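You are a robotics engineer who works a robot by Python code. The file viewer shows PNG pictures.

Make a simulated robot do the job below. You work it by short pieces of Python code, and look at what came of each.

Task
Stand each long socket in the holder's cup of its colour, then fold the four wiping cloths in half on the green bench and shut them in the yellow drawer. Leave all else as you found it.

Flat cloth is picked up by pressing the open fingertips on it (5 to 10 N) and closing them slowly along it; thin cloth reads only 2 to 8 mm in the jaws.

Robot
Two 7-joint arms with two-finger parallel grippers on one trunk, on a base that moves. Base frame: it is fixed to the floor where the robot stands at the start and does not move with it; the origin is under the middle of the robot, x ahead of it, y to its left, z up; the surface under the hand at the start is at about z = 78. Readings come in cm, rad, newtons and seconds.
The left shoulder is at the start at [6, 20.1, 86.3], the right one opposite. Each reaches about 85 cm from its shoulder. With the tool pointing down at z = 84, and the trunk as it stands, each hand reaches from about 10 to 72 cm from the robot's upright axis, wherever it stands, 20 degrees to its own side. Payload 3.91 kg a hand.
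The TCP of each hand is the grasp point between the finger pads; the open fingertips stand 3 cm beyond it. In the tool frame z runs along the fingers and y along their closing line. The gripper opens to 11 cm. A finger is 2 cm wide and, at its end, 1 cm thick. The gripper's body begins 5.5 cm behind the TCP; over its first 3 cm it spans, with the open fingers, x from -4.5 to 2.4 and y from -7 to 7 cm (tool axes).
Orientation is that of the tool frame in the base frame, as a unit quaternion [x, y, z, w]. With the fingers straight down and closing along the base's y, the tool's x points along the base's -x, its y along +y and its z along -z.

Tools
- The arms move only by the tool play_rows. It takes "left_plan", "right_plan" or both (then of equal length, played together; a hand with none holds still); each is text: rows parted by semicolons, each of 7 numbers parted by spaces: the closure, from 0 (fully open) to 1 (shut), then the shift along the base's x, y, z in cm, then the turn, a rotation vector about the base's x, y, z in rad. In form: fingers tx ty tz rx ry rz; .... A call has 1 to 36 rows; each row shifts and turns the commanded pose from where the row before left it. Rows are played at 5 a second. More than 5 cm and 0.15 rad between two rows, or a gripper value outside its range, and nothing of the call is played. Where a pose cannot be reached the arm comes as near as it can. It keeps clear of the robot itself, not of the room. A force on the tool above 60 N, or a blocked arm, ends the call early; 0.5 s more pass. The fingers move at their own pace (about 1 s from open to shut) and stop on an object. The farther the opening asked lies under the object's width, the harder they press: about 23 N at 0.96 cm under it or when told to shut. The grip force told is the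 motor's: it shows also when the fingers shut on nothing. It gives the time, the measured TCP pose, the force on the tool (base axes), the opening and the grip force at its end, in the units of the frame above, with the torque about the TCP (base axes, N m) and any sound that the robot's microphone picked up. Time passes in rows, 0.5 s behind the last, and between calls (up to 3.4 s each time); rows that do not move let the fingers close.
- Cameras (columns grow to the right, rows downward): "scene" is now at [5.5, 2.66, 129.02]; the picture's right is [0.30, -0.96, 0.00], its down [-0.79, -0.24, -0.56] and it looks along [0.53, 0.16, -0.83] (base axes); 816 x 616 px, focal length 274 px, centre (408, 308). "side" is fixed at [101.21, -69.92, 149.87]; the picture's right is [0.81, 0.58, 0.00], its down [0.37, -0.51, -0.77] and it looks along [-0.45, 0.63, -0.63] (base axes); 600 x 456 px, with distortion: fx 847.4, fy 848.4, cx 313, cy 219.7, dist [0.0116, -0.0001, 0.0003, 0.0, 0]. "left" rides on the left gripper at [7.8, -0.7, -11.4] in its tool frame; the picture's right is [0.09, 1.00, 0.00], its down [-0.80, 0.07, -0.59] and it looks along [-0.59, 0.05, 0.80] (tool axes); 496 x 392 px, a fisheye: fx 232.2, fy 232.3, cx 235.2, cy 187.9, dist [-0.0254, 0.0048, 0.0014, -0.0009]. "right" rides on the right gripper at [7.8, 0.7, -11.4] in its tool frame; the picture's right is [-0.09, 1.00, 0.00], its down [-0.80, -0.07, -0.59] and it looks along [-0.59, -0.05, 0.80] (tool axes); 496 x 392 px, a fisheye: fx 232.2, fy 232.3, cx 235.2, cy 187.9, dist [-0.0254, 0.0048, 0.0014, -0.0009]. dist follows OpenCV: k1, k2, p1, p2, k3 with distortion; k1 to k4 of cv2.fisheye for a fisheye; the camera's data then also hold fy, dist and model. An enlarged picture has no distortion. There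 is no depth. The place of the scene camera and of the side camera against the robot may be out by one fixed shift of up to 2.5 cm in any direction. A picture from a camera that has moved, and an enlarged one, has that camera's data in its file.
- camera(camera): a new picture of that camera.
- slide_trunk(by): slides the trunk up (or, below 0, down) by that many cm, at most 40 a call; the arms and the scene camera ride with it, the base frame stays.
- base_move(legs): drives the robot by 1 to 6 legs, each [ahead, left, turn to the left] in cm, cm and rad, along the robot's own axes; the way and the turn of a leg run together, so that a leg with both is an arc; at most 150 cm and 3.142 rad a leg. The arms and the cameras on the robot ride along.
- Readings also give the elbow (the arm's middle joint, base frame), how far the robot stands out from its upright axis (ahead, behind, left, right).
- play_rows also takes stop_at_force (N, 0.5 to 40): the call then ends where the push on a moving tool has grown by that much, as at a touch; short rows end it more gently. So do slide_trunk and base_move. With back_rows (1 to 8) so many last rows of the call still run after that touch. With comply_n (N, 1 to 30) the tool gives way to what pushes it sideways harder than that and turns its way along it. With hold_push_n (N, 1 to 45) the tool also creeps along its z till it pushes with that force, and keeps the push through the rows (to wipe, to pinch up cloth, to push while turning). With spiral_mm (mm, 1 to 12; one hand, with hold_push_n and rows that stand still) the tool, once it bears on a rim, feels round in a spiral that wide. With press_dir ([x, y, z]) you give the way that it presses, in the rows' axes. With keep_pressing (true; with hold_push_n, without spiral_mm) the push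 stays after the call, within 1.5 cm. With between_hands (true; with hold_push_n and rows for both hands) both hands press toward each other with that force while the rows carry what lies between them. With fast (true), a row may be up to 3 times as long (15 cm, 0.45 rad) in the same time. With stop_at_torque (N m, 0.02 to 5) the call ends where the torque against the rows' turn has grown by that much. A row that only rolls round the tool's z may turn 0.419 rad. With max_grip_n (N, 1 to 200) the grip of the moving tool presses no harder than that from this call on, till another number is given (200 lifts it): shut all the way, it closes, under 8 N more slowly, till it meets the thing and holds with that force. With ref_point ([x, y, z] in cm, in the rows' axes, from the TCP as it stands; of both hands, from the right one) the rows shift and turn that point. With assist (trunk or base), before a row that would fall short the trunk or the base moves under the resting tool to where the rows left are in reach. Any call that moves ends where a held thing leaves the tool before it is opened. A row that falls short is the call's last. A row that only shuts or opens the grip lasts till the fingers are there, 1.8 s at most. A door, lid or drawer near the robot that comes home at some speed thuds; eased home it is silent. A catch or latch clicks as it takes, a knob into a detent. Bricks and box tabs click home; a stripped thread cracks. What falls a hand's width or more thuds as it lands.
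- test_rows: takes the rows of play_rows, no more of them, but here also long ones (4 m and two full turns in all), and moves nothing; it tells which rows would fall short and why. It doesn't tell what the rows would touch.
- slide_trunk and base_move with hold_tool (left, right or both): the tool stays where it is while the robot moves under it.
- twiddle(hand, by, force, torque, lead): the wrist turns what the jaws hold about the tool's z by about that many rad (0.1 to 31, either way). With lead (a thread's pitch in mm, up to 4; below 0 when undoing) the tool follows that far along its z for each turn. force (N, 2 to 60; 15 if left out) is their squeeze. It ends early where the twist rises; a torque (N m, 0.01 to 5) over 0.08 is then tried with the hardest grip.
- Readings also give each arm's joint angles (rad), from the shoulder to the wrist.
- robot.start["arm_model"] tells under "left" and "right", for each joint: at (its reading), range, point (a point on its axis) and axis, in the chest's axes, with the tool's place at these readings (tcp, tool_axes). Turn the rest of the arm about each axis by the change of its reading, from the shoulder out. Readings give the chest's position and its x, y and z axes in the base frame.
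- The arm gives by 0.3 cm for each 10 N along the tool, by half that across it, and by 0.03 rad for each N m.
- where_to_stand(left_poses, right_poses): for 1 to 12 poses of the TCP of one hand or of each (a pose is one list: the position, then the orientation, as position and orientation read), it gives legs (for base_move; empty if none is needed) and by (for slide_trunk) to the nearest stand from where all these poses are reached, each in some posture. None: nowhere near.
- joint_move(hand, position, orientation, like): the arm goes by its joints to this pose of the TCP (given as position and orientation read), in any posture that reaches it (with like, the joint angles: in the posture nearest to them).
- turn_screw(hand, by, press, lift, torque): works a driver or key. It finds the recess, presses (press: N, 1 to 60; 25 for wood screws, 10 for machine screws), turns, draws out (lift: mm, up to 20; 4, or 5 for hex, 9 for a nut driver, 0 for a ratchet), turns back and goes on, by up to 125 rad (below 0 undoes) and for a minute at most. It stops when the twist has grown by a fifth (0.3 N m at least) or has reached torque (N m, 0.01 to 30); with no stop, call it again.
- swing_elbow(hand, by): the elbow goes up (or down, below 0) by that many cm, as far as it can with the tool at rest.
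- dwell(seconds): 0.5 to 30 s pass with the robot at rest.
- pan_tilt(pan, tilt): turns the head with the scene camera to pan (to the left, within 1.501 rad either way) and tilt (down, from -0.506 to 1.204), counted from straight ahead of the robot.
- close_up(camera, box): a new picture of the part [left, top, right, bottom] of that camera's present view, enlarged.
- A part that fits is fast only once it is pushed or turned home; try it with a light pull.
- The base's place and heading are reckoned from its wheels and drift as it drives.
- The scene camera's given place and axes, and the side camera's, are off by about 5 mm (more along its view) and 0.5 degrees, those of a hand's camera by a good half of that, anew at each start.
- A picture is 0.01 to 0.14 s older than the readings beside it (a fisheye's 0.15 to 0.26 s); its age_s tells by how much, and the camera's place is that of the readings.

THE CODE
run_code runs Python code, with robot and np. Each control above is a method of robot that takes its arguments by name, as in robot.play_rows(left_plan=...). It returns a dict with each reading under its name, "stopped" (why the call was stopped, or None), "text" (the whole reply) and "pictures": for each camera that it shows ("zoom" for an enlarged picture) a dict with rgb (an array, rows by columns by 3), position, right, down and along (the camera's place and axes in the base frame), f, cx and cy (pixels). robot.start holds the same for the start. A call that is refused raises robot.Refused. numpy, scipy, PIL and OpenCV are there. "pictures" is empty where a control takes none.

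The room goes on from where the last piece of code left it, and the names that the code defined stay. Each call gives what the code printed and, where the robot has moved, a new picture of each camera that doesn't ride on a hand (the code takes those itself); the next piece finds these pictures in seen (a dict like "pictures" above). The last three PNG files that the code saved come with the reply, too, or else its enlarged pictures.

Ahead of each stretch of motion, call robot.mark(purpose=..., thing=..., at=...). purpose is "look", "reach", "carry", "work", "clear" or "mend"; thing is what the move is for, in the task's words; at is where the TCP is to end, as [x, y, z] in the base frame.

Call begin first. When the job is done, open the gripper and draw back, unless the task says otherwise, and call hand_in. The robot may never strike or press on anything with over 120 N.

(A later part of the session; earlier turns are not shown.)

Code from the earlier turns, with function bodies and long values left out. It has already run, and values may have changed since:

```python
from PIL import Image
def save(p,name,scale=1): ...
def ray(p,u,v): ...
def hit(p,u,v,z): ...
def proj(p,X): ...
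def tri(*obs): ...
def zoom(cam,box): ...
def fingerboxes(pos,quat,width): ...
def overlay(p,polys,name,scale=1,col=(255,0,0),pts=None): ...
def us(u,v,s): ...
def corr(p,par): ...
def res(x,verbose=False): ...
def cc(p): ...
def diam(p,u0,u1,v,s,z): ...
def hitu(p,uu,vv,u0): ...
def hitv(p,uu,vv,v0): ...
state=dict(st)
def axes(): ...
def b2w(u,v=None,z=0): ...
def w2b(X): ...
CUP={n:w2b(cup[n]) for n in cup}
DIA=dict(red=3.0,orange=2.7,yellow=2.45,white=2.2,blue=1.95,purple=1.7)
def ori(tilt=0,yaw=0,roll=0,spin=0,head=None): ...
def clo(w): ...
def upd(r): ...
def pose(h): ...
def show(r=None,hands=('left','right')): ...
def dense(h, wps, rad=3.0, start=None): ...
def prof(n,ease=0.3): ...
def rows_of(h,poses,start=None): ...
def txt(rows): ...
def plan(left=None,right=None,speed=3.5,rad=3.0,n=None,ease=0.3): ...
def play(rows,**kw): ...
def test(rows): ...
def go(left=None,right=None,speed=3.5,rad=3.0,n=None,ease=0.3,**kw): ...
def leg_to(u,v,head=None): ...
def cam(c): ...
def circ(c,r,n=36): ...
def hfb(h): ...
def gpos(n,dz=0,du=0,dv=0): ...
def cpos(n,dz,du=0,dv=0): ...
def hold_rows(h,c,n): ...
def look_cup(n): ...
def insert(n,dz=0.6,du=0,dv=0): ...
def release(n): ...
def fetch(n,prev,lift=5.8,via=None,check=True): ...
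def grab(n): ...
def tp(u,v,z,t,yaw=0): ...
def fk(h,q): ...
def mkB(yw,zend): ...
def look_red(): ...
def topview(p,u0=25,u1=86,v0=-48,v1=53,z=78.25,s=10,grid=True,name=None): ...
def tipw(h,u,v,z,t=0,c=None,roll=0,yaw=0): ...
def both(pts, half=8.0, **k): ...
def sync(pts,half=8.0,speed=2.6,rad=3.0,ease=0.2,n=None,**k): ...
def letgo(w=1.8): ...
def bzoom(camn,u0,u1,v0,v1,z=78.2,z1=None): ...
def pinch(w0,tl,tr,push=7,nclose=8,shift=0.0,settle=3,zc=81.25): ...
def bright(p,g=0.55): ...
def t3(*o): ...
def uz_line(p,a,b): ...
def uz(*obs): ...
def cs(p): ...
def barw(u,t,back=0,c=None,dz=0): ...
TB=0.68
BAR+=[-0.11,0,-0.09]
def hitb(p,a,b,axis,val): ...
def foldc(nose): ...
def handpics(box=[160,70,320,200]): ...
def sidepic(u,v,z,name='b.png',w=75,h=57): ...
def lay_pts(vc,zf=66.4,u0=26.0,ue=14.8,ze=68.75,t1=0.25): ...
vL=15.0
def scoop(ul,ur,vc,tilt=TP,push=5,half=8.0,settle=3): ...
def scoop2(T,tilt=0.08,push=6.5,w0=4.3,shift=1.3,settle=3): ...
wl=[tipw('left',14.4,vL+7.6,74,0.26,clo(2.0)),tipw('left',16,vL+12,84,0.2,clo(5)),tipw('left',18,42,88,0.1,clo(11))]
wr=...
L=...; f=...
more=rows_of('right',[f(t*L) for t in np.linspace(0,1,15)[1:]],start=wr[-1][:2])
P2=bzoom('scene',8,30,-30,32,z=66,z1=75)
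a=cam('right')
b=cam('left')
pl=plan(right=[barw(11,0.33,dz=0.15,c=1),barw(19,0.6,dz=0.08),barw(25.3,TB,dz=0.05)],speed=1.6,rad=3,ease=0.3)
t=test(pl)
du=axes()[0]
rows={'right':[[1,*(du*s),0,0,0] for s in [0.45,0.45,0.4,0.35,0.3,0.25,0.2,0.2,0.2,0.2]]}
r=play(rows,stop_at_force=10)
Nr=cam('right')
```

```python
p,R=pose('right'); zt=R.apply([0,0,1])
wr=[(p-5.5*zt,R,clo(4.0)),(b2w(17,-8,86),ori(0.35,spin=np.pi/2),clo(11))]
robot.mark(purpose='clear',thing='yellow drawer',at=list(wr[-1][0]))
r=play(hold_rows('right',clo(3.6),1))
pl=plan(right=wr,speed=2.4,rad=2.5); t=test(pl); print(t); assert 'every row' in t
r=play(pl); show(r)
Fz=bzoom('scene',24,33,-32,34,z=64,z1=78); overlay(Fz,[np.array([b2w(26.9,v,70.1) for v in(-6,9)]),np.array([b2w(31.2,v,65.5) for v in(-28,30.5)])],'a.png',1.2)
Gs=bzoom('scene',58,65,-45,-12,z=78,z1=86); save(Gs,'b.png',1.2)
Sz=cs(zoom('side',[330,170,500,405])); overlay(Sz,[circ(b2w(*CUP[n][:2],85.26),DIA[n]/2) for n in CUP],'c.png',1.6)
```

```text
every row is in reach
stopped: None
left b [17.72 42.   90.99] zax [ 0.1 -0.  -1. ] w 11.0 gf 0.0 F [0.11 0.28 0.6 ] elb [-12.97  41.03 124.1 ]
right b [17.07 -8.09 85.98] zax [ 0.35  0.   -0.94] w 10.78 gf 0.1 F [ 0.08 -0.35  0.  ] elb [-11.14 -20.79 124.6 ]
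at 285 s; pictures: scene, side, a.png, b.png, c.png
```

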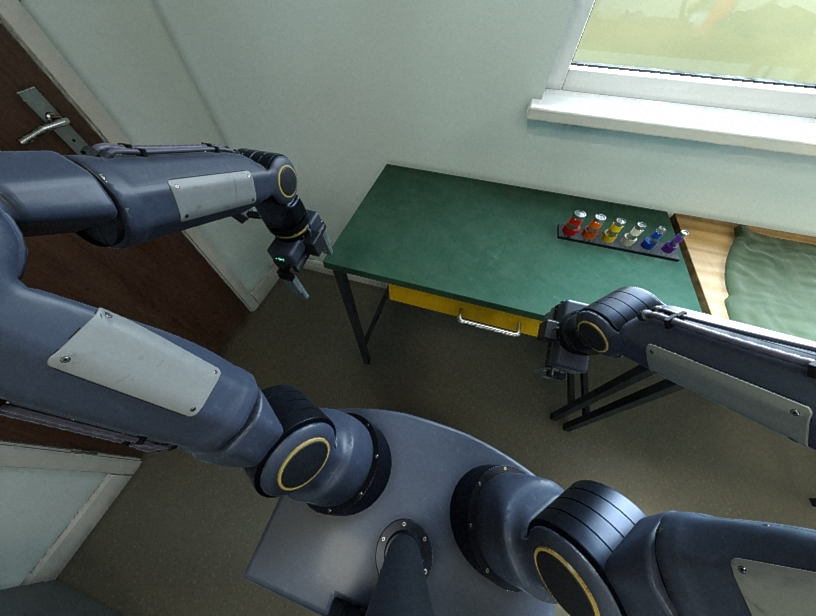

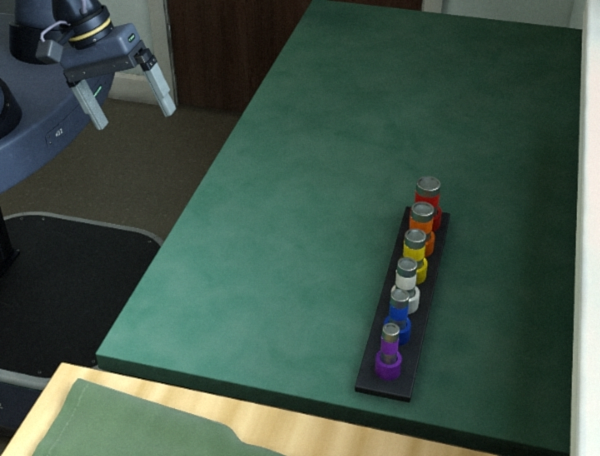

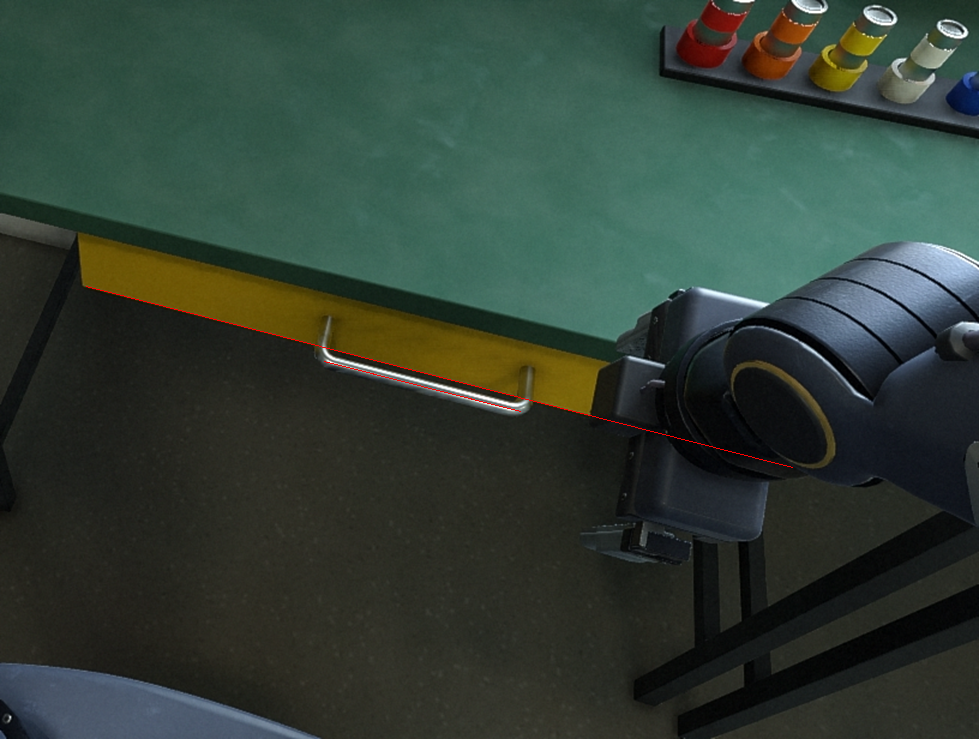

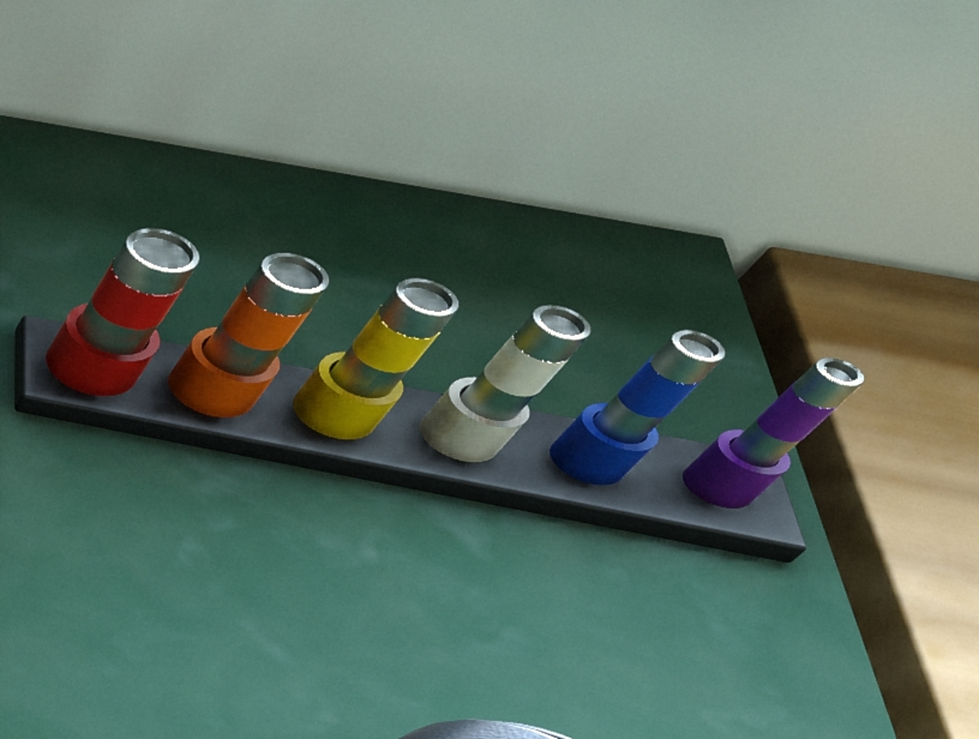

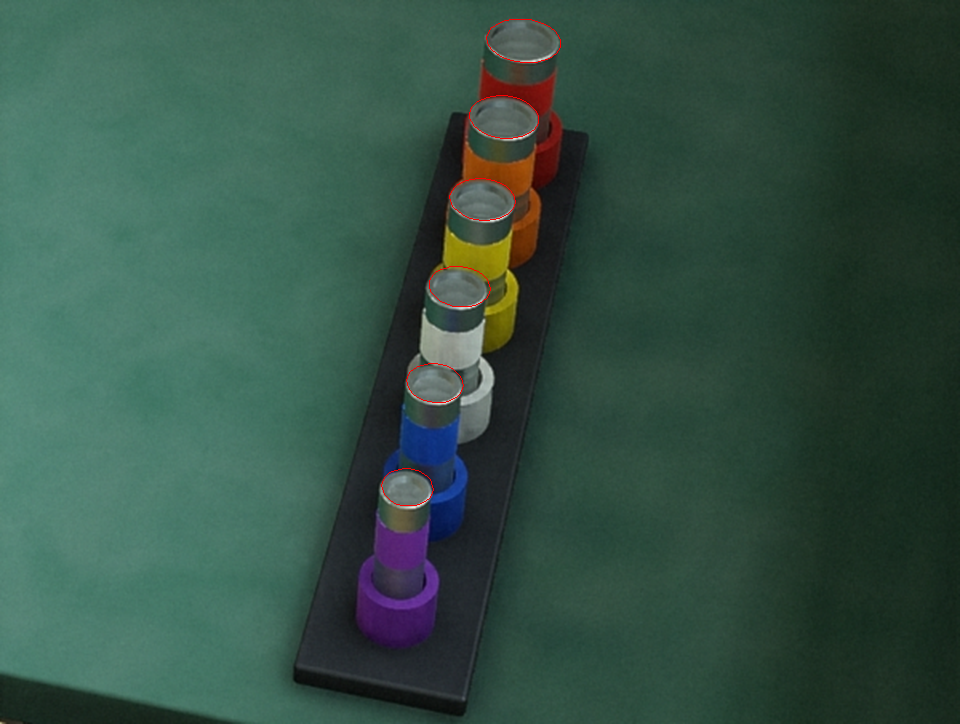

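Request:
hand_in()

```text
Handed in.
```

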